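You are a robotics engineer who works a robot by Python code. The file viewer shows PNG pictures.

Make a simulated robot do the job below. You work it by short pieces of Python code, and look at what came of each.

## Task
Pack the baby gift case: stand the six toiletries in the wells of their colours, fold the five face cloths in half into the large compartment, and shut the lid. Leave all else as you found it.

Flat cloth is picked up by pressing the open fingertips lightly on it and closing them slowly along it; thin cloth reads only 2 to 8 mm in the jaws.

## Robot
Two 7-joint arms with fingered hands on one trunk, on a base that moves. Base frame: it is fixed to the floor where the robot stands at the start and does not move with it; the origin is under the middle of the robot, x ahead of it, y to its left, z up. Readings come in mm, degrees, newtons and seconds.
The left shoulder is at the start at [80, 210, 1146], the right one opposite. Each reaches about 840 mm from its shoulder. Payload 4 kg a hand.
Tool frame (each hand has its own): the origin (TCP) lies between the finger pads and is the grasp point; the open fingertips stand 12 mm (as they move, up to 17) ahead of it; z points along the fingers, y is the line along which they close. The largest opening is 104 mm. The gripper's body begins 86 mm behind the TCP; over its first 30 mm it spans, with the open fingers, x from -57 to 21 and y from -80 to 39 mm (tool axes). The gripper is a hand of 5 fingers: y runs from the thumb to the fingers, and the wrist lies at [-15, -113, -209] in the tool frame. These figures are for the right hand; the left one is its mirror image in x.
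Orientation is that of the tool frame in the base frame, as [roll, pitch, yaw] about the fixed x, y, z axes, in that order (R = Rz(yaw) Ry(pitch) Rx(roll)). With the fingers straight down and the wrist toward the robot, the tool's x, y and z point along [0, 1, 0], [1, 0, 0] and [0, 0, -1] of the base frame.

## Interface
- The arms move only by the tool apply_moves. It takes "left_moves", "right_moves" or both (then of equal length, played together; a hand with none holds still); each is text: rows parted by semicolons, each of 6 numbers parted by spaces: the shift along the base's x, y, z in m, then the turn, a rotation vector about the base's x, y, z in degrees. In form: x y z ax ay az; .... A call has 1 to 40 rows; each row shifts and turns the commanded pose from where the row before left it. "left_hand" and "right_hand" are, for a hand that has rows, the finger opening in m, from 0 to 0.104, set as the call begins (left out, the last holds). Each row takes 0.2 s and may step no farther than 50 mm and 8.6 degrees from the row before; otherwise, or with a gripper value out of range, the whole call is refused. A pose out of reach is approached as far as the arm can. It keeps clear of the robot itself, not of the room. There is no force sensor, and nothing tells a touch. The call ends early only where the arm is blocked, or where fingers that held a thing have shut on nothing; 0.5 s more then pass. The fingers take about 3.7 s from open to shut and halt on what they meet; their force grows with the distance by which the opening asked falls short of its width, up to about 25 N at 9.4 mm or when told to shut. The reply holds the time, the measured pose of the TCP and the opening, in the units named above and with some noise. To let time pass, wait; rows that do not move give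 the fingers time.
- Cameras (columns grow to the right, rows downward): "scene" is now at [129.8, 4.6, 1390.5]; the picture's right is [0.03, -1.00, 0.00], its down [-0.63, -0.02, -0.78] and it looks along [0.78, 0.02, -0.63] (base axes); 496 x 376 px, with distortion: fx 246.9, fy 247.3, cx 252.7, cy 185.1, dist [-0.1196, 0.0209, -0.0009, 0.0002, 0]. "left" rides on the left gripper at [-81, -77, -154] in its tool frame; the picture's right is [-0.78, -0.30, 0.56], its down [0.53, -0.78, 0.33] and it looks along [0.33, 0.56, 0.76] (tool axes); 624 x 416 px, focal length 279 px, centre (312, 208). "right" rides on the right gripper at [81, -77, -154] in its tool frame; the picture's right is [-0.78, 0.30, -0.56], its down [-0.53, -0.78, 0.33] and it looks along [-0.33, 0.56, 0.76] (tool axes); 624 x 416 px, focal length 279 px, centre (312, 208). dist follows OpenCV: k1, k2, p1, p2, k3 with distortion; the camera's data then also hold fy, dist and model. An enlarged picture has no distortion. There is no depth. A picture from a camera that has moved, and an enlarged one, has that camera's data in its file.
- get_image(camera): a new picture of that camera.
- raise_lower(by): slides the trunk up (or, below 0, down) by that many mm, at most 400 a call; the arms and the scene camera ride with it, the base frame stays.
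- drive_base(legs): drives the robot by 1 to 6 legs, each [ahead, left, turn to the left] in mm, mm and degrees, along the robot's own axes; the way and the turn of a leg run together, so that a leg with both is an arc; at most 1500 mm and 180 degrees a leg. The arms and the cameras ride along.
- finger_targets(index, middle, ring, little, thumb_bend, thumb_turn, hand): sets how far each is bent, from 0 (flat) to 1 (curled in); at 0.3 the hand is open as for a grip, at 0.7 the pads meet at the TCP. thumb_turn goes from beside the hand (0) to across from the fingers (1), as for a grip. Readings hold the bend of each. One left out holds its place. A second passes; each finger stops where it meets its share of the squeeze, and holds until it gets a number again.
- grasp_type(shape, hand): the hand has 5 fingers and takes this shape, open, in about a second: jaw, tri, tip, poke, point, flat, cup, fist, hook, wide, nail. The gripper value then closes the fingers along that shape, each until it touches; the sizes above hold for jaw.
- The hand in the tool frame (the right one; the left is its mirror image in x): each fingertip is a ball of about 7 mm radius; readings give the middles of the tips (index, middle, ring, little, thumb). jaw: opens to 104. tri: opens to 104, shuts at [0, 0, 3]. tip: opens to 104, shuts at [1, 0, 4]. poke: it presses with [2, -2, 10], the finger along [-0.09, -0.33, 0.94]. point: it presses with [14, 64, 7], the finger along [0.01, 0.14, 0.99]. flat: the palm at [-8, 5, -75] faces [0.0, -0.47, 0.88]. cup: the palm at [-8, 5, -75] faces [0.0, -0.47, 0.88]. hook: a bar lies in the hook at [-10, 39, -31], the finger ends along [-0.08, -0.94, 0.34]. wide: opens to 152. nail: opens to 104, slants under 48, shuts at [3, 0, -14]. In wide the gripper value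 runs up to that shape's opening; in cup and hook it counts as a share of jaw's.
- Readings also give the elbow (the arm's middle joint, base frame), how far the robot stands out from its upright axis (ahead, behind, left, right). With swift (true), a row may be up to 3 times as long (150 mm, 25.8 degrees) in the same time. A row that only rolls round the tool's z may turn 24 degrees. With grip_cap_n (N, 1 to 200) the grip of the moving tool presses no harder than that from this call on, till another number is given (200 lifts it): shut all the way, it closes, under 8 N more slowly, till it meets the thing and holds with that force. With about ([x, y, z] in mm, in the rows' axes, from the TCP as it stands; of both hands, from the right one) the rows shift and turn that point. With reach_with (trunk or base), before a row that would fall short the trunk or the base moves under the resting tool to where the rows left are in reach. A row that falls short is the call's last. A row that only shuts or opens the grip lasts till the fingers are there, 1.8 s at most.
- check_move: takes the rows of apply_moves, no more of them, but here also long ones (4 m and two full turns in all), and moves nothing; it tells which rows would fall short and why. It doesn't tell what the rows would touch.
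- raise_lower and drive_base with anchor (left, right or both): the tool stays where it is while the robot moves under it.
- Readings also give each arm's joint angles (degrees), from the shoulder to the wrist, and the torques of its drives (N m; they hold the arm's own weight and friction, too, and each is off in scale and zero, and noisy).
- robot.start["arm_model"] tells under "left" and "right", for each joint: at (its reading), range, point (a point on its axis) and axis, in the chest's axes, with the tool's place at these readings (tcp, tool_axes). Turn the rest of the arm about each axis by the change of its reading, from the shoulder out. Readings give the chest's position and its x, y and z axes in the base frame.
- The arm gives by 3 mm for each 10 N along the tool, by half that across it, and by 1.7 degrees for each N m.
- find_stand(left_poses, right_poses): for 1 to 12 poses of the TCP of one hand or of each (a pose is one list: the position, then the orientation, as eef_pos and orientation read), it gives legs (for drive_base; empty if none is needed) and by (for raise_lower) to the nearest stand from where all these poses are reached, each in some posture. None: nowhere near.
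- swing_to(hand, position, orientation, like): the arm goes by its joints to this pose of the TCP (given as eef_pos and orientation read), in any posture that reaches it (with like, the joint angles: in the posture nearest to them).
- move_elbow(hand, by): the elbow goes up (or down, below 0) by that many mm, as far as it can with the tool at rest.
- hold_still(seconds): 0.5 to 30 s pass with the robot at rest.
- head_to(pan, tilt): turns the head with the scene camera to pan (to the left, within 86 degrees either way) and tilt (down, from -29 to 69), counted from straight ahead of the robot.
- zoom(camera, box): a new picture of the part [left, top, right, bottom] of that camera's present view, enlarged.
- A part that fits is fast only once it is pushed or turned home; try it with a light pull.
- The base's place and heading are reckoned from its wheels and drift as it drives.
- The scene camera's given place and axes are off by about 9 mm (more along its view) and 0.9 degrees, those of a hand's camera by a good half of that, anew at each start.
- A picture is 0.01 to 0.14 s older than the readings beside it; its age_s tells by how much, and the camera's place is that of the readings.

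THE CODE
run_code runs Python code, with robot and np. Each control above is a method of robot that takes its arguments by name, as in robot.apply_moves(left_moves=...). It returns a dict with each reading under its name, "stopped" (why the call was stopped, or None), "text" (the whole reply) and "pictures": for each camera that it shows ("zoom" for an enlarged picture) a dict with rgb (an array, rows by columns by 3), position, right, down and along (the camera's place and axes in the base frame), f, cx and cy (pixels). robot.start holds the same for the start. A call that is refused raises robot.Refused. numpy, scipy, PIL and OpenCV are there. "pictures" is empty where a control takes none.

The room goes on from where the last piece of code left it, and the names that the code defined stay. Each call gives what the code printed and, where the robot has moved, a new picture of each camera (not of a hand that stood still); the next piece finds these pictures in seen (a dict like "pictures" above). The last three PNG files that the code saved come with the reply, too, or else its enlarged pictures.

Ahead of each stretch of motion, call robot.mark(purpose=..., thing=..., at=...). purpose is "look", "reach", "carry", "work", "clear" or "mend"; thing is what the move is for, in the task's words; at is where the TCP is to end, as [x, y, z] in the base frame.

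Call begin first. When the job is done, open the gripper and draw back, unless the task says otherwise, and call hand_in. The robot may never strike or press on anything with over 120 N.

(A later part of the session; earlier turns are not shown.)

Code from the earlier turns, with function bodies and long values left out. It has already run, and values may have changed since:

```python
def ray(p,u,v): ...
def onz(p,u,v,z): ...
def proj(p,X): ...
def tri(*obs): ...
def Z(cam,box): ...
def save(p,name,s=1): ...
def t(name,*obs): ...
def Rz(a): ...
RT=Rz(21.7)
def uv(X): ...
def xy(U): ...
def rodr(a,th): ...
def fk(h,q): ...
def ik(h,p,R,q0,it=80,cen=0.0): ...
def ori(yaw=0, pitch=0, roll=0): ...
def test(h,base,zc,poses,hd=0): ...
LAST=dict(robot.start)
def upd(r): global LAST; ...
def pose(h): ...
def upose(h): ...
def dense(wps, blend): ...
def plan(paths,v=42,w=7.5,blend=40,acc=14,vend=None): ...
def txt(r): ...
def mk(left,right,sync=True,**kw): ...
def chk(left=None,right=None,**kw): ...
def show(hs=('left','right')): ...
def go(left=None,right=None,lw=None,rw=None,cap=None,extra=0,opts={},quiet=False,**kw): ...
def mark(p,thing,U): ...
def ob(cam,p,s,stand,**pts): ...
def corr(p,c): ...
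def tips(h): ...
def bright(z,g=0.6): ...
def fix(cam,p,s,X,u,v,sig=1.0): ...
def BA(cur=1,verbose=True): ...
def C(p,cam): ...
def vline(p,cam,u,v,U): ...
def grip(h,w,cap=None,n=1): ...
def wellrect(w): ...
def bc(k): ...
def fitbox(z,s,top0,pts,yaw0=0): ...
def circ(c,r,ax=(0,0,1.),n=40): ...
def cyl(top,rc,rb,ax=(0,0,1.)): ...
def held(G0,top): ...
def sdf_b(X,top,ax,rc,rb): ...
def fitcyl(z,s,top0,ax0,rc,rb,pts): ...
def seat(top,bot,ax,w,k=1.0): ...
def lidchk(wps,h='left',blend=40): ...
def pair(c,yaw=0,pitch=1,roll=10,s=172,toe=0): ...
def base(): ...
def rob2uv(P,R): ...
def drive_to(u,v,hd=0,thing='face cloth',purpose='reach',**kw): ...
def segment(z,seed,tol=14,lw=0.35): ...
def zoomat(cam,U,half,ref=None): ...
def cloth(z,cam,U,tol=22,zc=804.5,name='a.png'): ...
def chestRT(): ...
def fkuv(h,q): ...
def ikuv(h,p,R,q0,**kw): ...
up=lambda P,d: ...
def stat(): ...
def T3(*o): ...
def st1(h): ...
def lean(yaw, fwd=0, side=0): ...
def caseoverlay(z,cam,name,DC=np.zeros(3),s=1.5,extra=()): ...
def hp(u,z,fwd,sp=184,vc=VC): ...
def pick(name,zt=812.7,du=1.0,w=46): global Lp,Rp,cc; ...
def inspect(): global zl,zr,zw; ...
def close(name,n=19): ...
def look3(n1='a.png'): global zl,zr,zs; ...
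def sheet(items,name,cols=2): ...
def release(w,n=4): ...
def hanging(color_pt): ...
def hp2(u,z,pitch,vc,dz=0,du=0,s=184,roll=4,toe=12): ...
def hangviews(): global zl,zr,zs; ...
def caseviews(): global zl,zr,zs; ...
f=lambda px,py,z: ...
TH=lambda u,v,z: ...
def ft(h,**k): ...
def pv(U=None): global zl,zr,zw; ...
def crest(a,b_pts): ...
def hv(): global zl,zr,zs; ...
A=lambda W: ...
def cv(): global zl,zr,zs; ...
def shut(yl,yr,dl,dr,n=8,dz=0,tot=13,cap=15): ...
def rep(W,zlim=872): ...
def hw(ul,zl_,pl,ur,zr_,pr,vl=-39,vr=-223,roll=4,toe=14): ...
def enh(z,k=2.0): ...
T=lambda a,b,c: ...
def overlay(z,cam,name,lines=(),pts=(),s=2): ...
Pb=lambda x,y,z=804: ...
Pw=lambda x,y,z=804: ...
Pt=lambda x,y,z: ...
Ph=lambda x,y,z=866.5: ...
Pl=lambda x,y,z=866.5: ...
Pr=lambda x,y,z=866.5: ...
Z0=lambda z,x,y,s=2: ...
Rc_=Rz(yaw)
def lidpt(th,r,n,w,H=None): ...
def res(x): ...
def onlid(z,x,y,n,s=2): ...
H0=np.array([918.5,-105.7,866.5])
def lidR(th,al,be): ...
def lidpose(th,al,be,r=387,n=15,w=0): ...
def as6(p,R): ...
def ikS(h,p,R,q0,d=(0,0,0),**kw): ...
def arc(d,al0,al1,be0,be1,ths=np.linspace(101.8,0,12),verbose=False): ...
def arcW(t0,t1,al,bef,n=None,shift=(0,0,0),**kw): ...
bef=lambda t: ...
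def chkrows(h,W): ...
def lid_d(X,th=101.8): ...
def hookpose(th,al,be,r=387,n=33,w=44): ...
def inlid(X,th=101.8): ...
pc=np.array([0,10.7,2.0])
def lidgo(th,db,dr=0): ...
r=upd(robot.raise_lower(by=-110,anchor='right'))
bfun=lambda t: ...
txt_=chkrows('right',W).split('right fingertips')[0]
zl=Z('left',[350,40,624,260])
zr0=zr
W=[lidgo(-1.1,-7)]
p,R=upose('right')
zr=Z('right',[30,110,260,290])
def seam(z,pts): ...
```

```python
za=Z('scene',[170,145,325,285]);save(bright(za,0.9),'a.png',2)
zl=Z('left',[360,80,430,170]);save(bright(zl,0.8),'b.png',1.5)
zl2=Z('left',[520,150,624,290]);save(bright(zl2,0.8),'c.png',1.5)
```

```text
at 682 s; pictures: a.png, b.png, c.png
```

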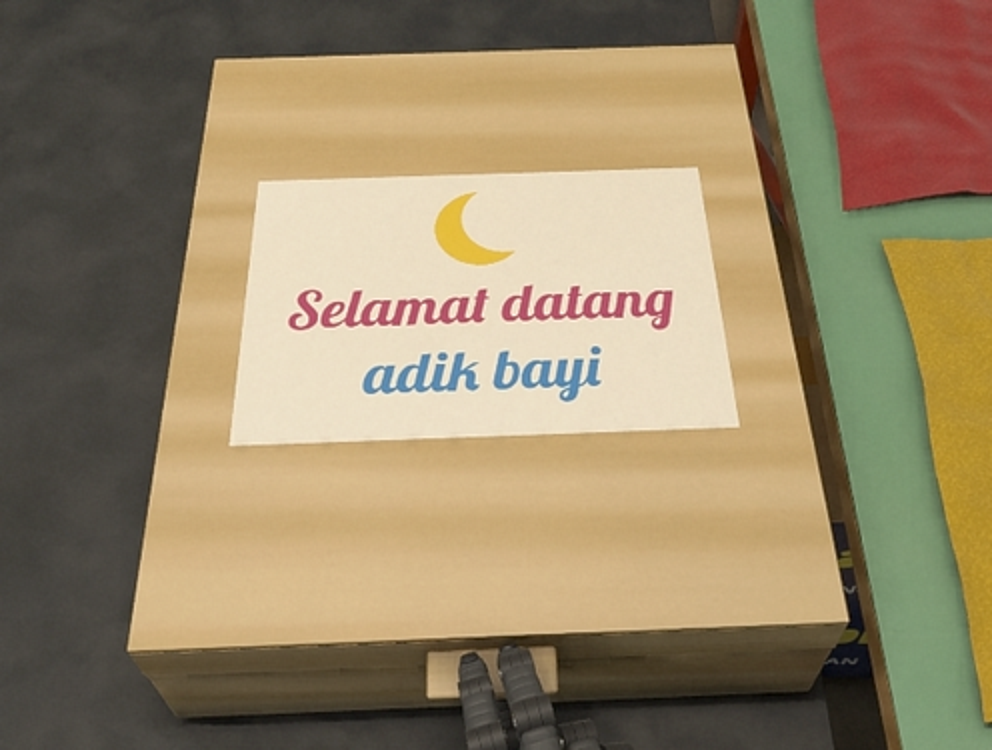

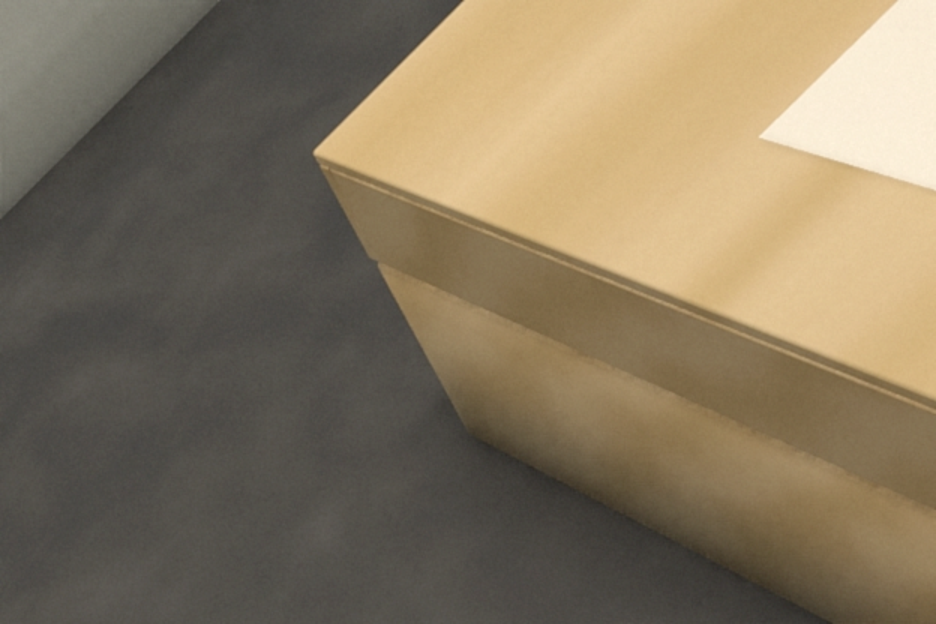

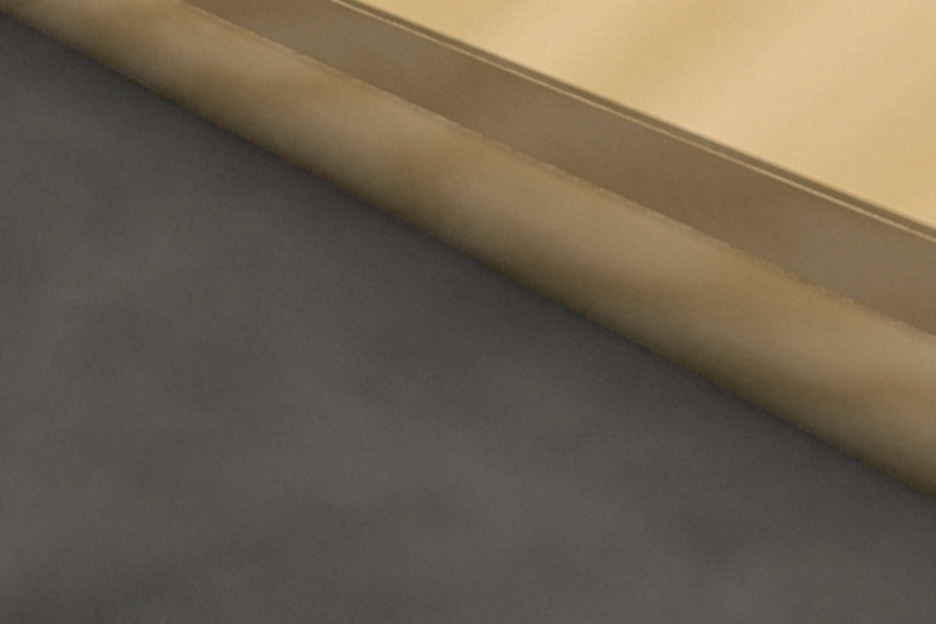

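```python
print('back top L',T3((za,'scene',2,216,59),(zl,'left',1.5,313,153)))
print('front top L',T3((za,'scene',2,128,650),(zr,'right',1.5,292,50)))
def onside(z,x,y):
    o,d=ray(C(z,'left'),x/1.5,y/1.5);o=uv(o);d=RT.T@d;n=Rc_[:,1];k=((H0+164.5*n)-o)@n/(d@n);return (o+k*d).round(1)
print('back: top, seam, foot',onside(zl,313,153),onside(zl,375,260),onside(zl,470,433))
print('front part: top, seam, foot',onside(zl2,850,192),onside(zl2,890,315),onside(zl2,930,492))
```

```text
back top L (array([911.1,  59.9, 900.1]), [0.2, 0.2])
front top L (array([536. ,  43. , 900.8]), [0.7, 0.7])
back: top, seam, foot [914.   58.8 897.8] [912.2  58.7 863. ] [911.9  58.7 797.4]
front part: top, seam, foot [599.9  45.  900.2] [589.3  44.6 865.2] [573.5  43.9 801.2]
at 682 s; pictures: none, as the robot has not moved
```

```python
Pr0=lidgo(-0.1,-7)
W=[(Pr0[0]+[-38,-10,2],Pr0[1]),(np.array([478,-200,950.]),lidR(25,20,-7)),(np.array([500,-300,1060.]),lidR(50,20,-7))]
print(chkrows('right',[Pr0]+W).split('right fingertips')[0])
mark('clear','lid',W[-1][0])
go(right=[Pr0],v=4,acc=4,quiet=True)
r=upd(robot.apply_moves(right_moves=txt(np.zeros((3,6))),right_hand=0.04,grip_cap_n=200));print(r['stopped'],r['right_width'],[inlid(uv(t),0) for t in tips('right')[[0,1,4]]])
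Ls=upose('left')
go(right=W,rw=100,v=30,acc=10,blend=[12,40],extra=3)
za=Z('scene',[165,140,335,300]);save(bright(za,0.9),'a.png',2)
```

```text
right hand would fall short: row 4 (row 4: joint 1, 2 at its end (1 is at the shoulder); short by 65.0 mm and 10.0 degrees; the last pose is in reach with the trunk moved by 50.0 mm; with reach_with the robot looks for a place from which the rows are in reach)

None 47.1 [array([388.4,  34. ,   9.3]), array([383. ,  39.1,  -9.4]), array([392.6, -22.5,  -0.1])]
right uvz [ 493.5 -255.9 1011.2] z [0.63, 0.37, -0.68] y [0.73, 0.03, 0.69] w 100.9 q [-107.0, -66.0, -9.0, 136.0, -90.0, -92.0, 124.0] elb [ 396. -617. 1154.]
at 688 s; pictures: scene, right, a.png
```

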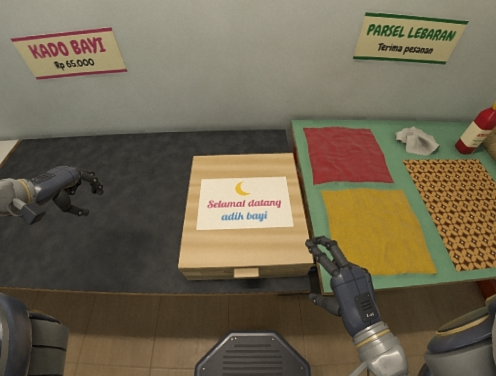

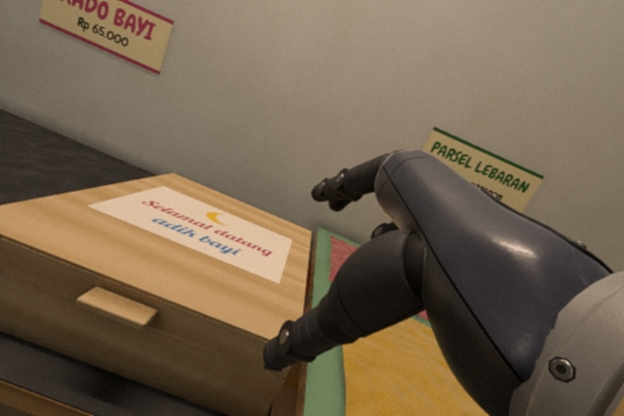

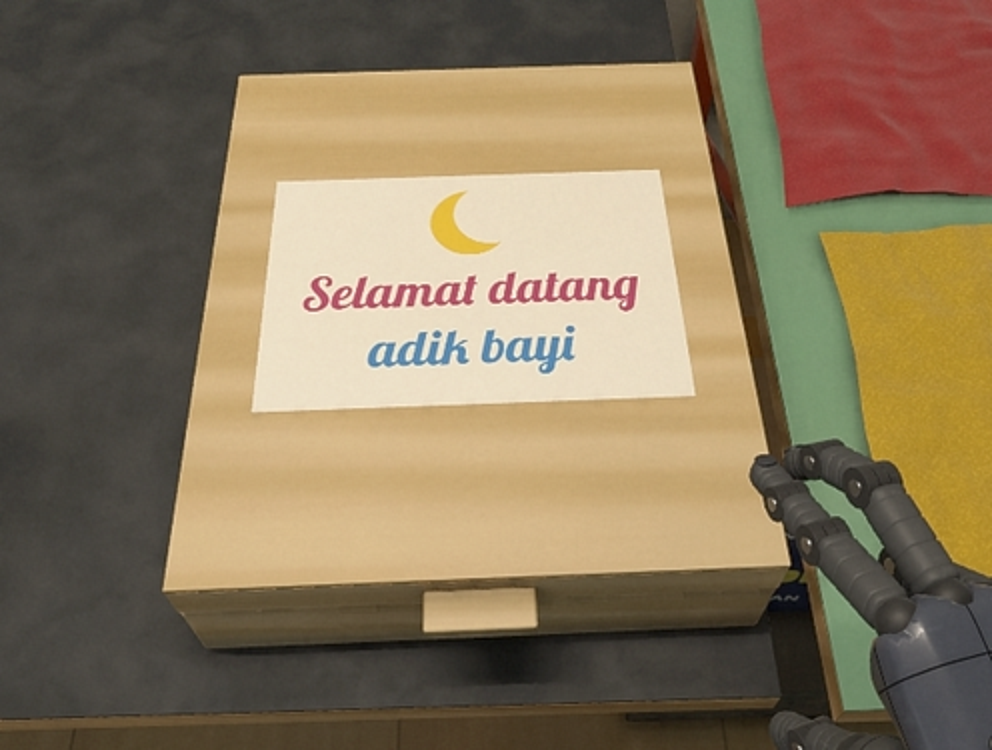

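```python
from PIL import Image
r = robot.get_image(camera="scene")
p = r["pictures"]["scene"]
Image.fromarray(np.asarray(p["rgb"]).astype(np.uint8)).resize((992,752), Image.LANCZOS).save("final_scene.png")
print(r["text"][:1500])
```

```text
taken
at 688 s; pictures: final_scene.png
```

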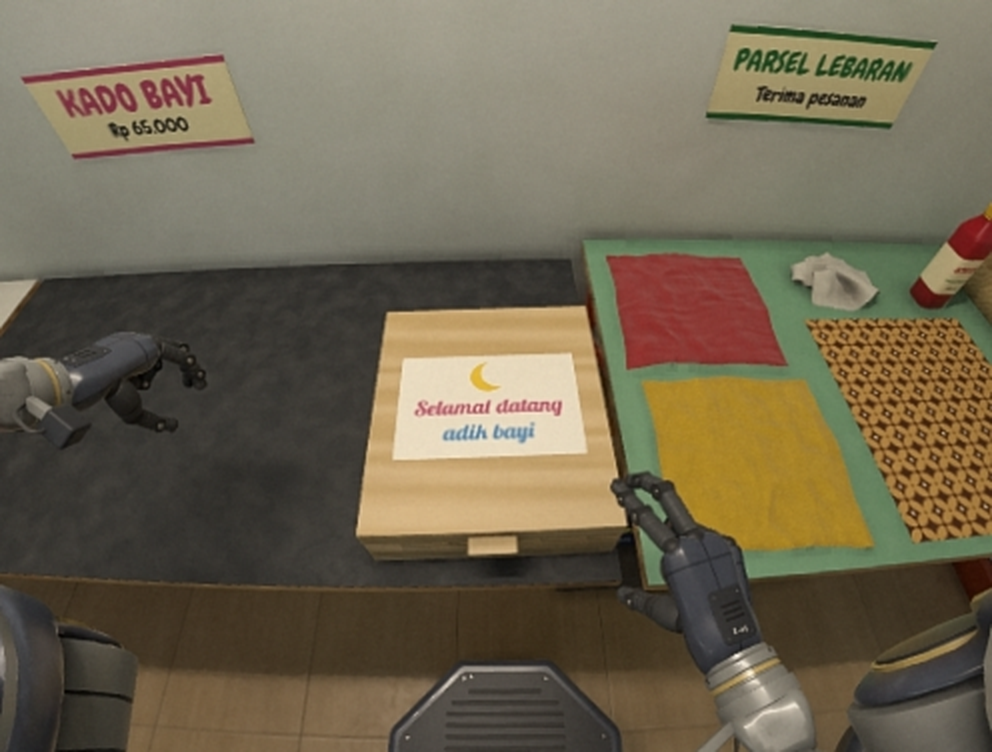

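Request:
hand_in()

```text
Handed in.
```

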